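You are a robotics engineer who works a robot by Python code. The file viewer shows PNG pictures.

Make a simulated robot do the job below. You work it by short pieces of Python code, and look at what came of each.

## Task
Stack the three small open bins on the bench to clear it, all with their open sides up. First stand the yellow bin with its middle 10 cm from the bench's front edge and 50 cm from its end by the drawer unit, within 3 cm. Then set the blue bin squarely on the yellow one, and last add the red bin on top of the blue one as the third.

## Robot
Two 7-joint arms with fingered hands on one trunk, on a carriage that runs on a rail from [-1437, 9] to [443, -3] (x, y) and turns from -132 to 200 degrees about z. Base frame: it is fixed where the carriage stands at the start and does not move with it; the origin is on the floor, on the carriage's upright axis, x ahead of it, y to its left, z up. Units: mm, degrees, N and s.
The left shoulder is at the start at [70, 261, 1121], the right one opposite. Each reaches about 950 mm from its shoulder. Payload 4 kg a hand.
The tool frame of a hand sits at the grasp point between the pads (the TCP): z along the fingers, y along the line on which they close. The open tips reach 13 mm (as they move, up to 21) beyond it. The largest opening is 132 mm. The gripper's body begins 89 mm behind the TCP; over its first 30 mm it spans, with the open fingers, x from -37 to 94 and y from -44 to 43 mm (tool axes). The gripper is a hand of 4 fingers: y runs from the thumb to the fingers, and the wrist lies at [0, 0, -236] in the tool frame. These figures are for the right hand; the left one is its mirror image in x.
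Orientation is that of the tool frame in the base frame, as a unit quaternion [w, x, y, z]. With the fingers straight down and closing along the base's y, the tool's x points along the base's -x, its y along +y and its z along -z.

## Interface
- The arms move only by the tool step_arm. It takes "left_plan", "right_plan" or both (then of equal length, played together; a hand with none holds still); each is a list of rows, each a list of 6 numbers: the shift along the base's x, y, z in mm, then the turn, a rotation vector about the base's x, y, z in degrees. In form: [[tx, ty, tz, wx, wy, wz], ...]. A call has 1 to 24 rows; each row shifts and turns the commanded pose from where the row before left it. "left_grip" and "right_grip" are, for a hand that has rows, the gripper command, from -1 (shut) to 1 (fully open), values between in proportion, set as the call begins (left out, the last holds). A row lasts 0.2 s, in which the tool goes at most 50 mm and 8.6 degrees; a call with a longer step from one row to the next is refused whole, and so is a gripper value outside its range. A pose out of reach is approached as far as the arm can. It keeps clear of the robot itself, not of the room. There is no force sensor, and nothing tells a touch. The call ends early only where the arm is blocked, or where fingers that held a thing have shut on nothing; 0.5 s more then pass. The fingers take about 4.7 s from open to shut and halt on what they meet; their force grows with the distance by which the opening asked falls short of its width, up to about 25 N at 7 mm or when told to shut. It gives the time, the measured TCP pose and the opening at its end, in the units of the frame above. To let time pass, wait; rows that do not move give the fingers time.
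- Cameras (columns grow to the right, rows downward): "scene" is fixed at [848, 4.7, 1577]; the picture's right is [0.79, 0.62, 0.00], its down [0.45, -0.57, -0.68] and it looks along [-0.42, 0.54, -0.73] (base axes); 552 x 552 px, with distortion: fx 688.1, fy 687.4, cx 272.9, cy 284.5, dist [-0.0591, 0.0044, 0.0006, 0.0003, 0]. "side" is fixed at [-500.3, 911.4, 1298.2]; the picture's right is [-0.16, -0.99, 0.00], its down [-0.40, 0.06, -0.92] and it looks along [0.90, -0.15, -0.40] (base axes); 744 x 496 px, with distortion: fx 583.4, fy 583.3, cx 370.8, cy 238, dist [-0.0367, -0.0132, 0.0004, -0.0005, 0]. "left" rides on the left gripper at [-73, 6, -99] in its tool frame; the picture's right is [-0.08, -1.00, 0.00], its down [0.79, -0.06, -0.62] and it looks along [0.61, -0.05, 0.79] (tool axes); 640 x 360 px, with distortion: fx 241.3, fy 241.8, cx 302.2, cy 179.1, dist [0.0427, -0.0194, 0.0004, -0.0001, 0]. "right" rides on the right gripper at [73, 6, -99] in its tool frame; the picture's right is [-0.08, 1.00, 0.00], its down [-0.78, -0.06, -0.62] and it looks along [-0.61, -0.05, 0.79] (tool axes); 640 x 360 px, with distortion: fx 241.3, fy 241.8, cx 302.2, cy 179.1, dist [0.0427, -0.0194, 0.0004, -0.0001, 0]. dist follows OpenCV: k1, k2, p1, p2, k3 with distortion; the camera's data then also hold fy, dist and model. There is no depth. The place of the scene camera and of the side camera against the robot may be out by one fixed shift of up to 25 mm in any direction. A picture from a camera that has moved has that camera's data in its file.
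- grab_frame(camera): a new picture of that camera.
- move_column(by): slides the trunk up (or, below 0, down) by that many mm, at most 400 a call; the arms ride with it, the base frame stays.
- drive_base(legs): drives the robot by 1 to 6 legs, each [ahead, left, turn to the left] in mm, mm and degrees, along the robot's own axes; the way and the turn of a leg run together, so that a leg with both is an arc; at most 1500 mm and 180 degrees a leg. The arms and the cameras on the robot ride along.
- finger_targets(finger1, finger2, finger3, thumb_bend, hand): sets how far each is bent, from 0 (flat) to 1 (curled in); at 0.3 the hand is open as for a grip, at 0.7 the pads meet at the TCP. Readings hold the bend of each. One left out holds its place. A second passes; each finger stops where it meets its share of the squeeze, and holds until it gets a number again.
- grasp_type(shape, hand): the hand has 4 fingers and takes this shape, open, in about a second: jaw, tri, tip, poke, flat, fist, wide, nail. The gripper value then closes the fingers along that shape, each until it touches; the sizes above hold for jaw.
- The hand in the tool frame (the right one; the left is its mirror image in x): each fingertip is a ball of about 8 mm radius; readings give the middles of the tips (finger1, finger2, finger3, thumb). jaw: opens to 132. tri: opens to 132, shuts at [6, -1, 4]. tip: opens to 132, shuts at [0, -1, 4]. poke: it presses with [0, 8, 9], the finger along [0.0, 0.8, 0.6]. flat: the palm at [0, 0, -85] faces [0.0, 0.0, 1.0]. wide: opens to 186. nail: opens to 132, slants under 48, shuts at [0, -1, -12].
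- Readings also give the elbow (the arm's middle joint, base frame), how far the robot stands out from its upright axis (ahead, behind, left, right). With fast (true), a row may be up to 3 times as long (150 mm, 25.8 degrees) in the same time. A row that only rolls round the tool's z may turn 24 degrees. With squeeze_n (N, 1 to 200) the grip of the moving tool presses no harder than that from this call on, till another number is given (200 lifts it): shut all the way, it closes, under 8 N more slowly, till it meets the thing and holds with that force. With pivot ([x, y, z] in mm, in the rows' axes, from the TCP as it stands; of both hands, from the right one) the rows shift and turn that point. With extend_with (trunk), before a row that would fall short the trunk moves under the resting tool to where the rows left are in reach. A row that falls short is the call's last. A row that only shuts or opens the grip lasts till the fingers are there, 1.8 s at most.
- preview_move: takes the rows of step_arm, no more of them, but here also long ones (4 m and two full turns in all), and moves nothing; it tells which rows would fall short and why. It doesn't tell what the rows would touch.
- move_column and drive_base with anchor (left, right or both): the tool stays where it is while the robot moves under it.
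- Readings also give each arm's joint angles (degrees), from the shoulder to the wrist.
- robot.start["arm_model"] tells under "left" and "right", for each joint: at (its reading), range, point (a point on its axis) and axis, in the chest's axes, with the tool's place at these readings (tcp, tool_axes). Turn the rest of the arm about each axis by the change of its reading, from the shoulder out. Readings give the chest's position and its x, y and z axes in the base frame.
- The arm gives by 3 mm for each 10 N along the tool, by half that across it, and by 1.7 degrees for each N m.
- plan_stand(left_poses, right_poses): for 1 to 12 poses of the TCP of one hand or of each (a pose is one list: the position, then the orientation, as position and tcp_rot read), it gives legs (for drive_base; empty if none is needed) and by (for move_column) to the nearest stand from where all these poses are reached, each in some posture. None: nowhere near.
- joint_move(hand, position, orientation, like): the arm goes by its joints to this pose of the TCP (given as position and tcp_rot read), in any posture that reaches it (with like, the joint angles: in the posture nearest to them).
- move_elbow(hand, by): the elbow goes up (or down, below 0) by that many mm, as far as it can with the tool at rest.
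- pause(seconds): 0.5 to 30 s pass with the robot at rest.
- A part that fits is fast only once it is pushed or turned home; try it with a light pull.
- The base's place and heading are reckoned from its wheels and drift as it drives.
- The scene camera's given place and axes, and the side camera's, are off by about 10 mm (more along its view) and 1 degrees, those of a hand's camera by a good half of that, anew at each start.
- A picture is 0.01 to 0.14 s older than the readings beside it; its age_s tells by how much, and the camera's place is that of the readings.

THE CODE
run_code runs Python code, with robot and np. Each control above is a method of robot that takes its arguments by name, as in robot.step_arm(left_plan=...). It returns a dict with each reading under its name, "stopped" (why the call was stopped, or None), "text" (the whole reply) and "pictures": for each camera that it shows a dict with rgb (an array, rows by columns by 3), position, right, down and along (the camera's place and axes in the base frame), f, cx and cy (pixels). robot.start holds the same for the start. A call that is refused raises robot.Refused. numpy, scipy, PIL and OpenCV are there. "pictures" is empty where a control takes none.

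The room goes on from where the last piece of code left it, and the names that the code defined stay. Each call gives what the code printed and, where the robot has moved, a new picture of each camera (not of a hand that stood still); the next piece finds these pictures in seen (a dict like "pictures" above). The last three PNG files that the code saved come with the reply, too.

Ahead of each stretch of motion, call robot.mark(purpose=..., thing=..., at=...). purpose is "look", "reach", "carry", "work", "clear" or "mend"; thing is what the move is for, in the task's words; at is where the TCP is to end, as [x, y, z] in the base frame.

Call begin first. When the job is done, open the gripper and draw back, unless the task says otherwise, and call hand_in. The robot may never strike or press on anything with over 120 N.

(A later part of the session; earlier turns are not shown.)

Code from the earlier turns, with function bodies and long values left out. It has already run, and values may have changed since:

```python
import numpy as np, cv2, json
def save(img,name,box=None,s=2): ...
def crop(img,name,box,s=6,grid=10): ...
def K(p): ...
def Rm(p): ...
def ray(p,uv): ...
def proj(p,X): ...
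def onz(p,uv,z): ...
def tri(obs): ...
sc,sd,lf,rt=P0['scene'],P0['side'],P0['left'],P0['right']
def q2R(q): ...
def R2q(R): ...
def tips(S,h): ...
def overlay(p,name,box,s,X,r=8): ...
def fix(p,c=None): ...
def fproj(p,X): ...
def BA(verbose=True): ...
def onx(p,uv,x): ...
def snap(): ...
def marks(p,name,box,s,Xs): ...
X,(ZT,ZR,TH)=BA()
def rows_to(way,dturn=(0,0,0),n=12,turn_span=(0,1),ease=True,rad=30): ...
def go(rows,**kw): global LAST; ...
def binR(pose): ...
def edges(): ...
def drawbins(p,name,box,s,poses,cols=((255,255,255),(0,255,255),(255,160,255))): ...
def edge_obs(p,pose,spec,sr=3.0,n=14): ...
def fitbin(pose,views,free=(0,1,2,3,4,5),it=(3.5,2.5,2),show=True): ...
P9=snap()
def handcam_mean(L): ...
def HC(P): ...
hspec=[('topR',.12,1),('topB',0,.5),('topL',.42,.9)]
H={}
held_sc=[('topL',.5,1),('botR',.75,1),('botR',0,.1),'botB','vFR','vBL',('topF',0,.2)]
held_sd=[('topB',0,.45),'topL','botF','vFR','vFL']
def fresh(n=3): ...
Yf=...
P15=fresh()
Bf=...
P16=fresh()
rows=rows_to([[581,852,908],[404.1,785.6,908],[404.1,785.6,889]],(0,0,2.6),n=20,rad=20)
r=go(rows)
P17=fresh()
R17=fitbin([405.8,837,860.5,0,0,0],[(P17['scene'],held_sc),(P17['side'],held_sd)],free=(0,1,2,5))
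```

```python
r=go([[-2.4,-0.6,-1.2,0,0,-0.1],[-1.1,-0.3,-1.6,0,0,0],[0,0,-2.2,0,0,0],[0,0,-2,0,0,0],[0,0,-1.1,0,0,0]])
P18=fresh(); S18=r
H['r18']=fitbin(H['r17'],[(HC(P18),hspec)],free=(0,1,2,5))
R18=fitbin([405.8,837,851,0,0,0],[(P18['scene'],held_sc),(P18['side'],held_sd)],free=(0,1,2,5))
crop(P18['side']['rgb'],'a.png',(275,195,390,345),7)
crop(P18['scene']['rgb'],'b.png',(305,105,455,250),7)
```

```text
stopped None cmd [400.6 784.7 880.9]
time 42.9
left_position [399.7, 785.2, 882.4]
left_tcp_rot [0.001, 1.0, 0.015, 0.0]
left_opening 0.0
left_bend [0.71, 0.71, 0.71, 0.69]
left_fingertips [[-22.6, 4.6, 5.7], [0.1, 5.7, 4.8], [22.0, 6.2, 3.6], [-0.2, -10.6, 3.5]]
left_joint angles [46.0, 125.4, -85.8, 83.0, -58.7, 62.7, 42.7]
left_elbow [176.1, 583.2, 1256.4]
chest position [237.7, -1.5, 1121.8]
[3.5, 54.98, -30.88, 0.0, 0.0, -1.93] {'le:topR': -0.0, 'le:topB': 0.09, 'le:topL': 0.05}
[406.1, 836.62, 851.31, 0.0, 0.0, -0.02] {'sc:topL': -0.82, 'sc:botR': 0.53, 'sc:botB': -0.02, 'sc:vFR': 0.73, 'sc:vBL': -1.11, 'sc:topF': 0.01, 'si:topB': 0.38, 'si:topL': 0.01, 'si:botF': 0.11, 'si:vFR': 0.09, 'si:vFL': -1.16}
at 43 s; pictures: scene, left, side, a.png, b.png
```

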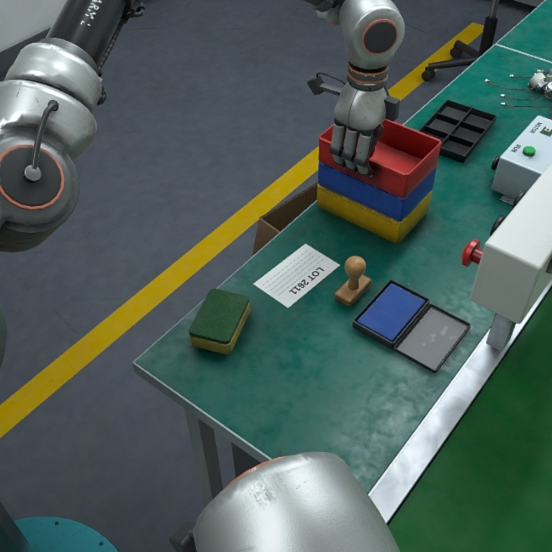

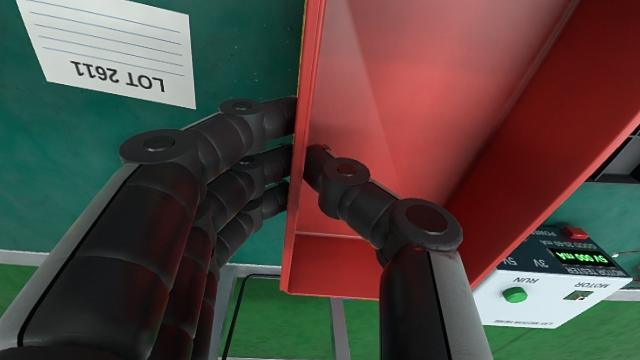

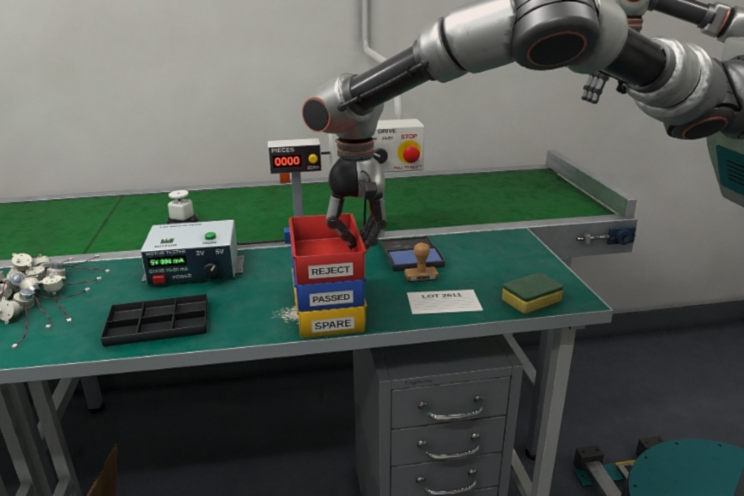

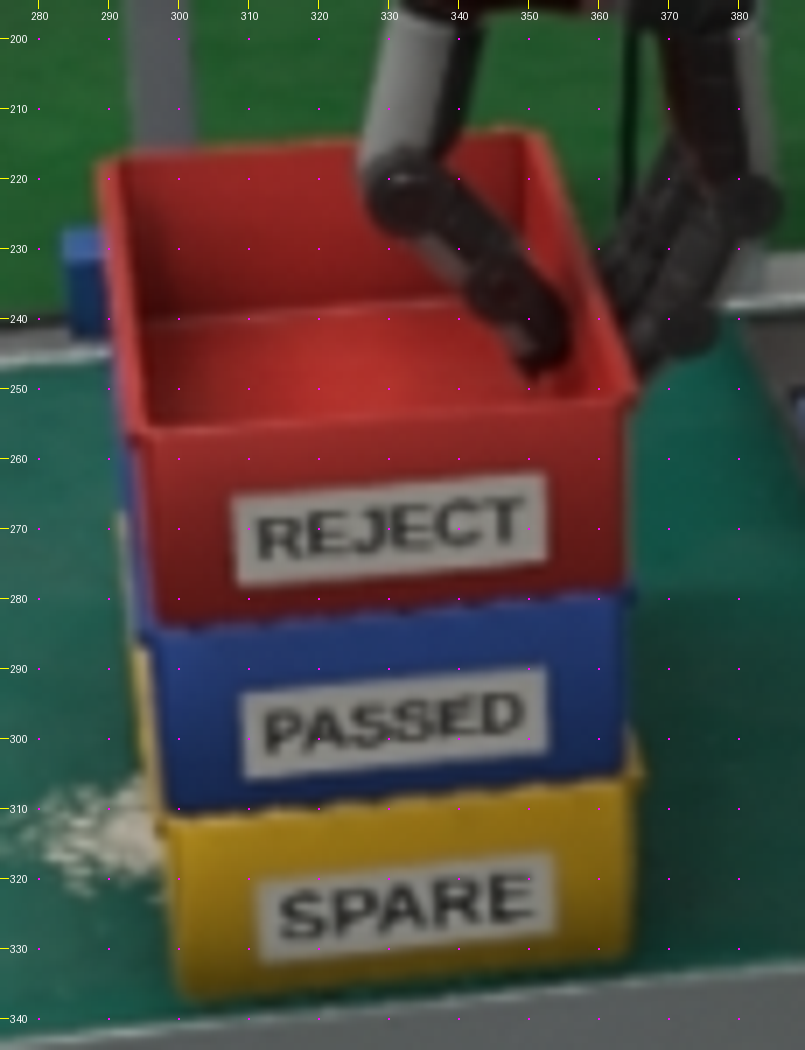

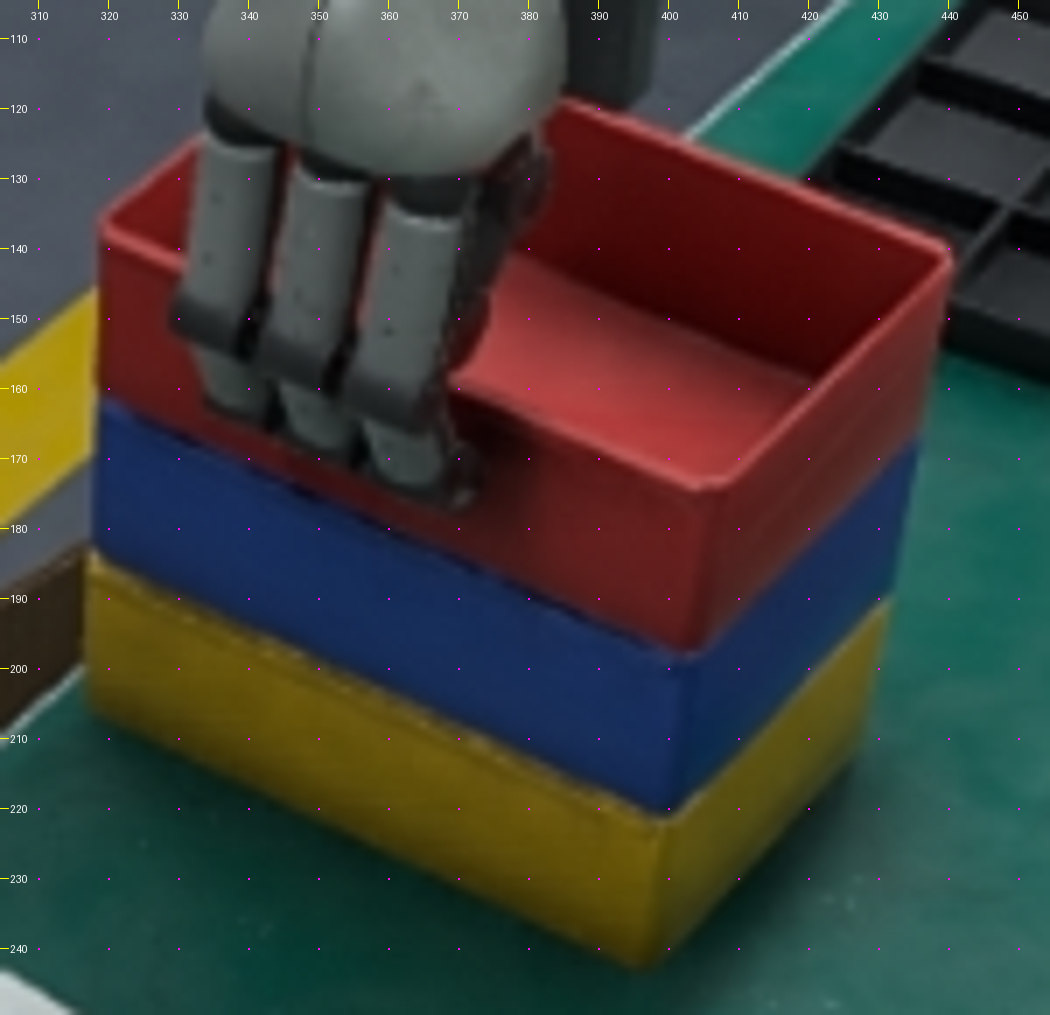

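```python
robot.mark(purpose='clear',thing='red bin',at=[410,620,1005])
r=go([[0,0,0,0,0,0]],left_grip=-0.62)
if r['stopped'] is None and r['left_opening']>20:
    r=go(rows_to([[400.6,784.7,975],[410,620,1005]],n=16,rad=35),left_grip=1)
P19=fresh(); S19=r
Rf=fitbin(R18,[(P19['scene'],['topF','topL','botR','botB','vFR','vBL']),(P19['side'],['topB','topL','topR','botF','vFR'])],free=(0,1,2,5))
Bf2=fitbin(Bf,[(P19['scene'],['botR','botB','vFR','vBL']),(P19['side'],['botF','vFR','vFL'])],free=(0,1,2))
Yf2=fitbin(Yf,[(P19['scene'],['botR','botB','vFR','vBL']),(P19['side'],['botF','vFR','vFL'])],free=(0,1,2))
t=np.radians(TH); d=Yf2[:3]-X['corner']
print('from front edge',d@[np.cos(t),np.sin(t),0],'from end',d@[-np.sin(t),np.cos(t),0])
df=np.abs(P19['side']['rgb'].astype(int)-sd['rgb'].astype(int)).max(2)
save(np.vstack([P19['side']['rgb'][100:380],np.repeat(np.clip(df[100:380]*4,0,255).astype(np.uint8)[...,None],3,2)]),'a.png',s=2)
```

```text
stopped None cmd [400.6 784.7 880.9]
time 44.2
left_position [399.7, 783.4, 881.9]
left_tcp_rot [0.0, 1.0, 0.015, 0.0]
left_opening 24.1
left_bend [0.63, 0.63, 0.63, 0.62]
left_fingertips [[-23.0, 19.5, 5.4], [0.0, 19.7, 5.8], [23.1, 20.1, 5.4], [0.6, -23.6, 3.6]]
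left_joint angles [46.0, 125.4, -85.8, 83.2, -58.7, 62.6, 42.8]
left_elbow [176.1, 583.2, 1256.4]
chest position [237.8, -1.4, 1121.8]
stopped None cmd [ 410.  620. 1005.]
time 47.8
left_position [408.8, 618.4, 1004.5]
left_tcp_rot [-0.001, 1.0, 0.015, -0.001]
left_opening 131.8
left_bend [0.3, 0.3, 0.3, 0.28]
left_fingertips [[-22.9, 73.8, 4.8], [-0.5, 73.7, 4.5], [23.4, 74.0, 4.3], [0.0, -76.2, 3.8]]
left_joint angles [56.1, 140.2, -66.0, 113.1, -66.3, 80.9, 68.3]
left_elbow [95.2, 520.9, 1279.6]
chest position [238.4, 0.1, 1121.9]
[406.38, 836.62, 851.65, 0.0, 0.0, -0.29] {'sc:topF': -0.15, 'sc:topL': -0.26, 'sc:botR': 0.5, 'sc:botB': -0.05, 'sc:vFR': 0.74, 'sc:vBL': -0.9, 'si:topB': -0.02, 'si:topL': 0.24, 'si:topR': -0.64, 'si:botF': 0.37, 'si:vFR': -0.13}
[405.66, 838.2, 802.02, 0.0, 0.0, -0.37] {'sc:botR': 0.19, 'sc:botB': 0.02, 'sc:vFR': 0.8, 'sc:vBL': -0.59, 'si:botF': 0.11, 'si:vFR': -0.9, 'si:vFL': -1.51}
[405.83, 838.06, 752.25, 0.0, 0.0, 0.13] {'sc:botR': 0.3, 'sc:botB': -0.25, 'sc:vFR': 1.37, 'sc:vBL': -0.29, 'si:botF': 0.23, 'si:vFR': -0.6, 'si:vFL': -0.37}
from front edge 93.56243376914317 from end 499.53068322408876
at 48 s; pictures: scene, left, side, a.png
```

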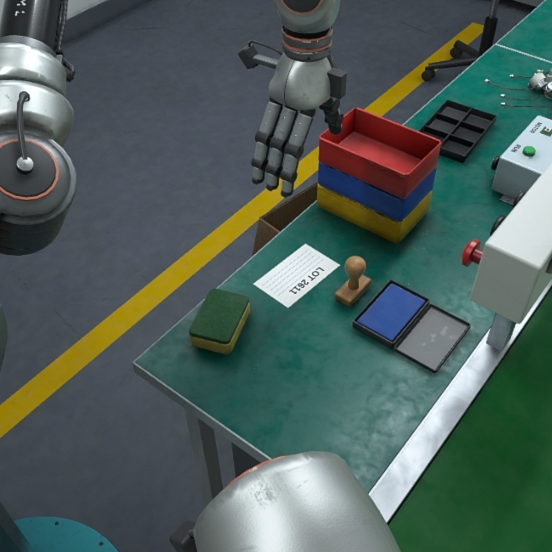

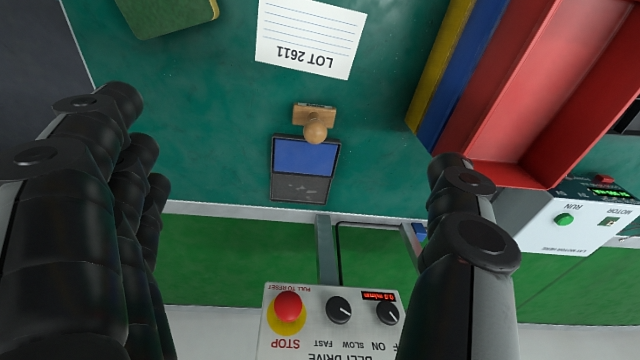

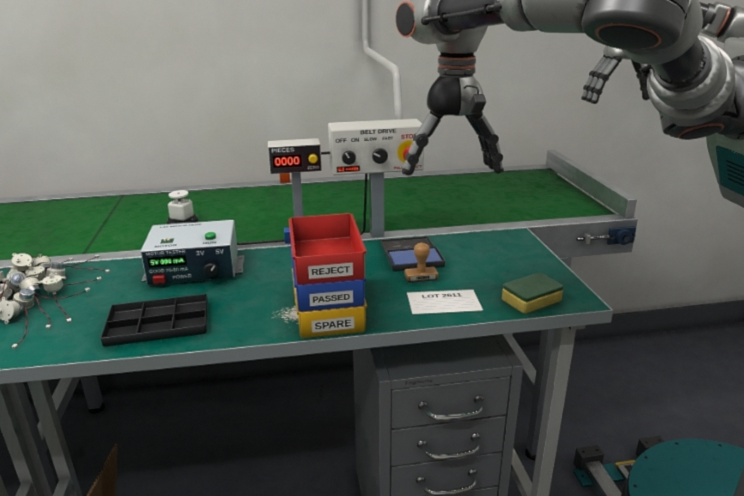

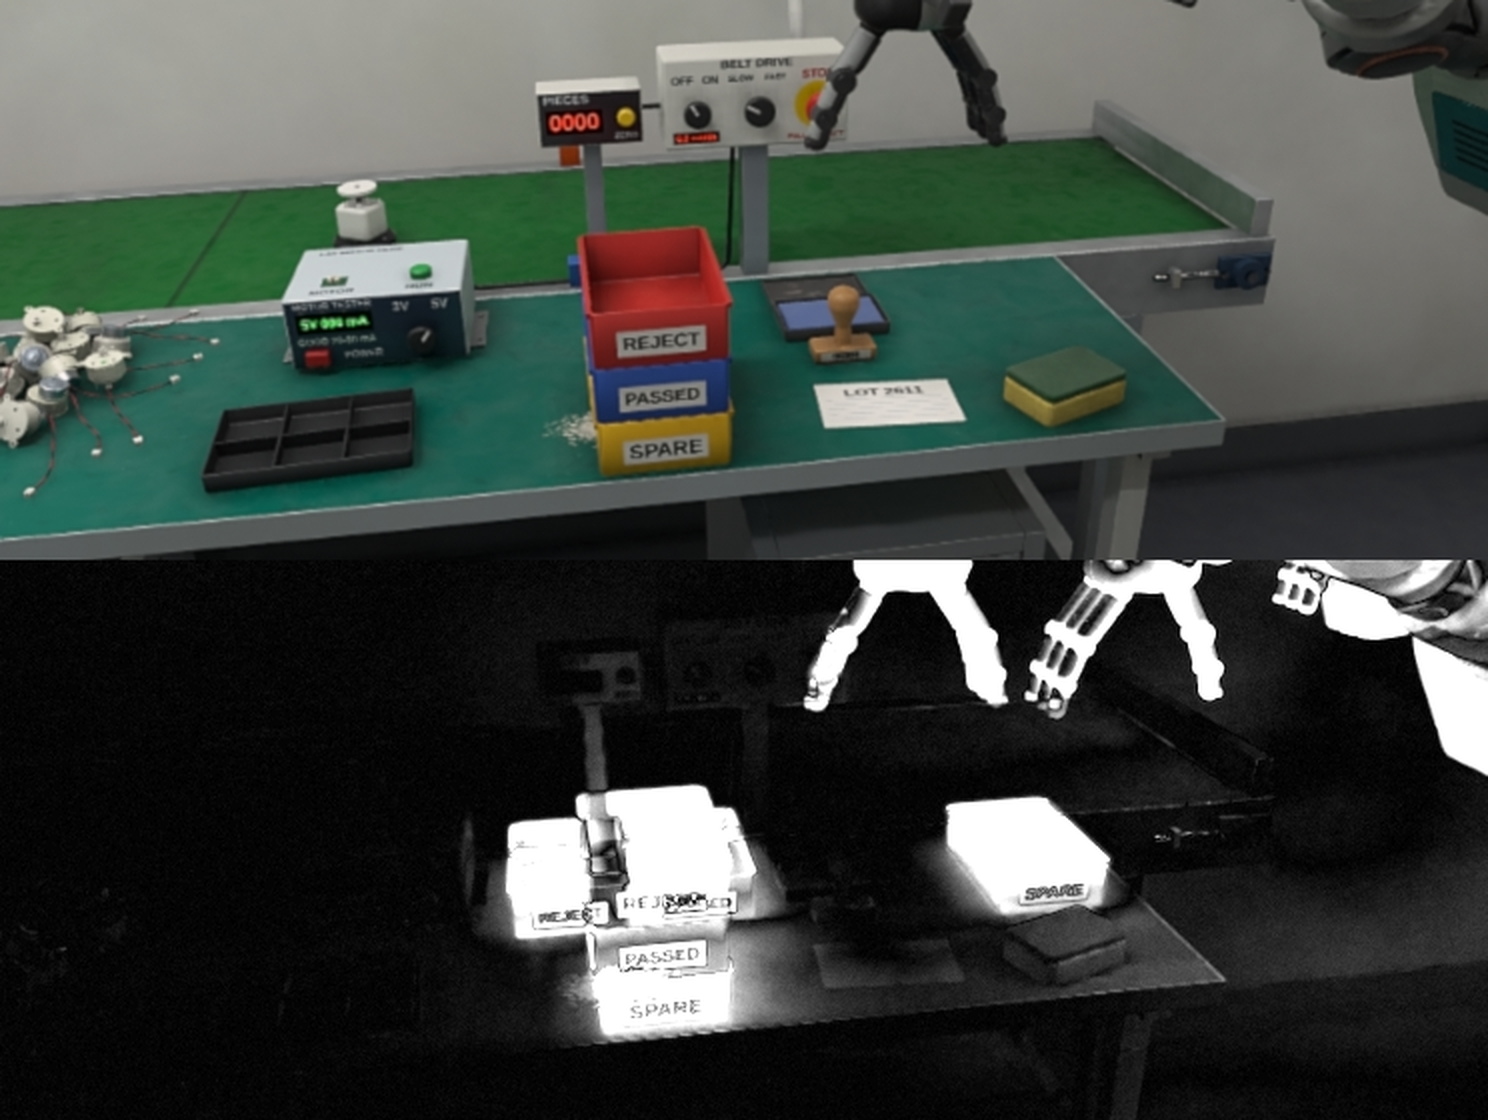

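Request:
hand_in()

```text
Handed in.
```

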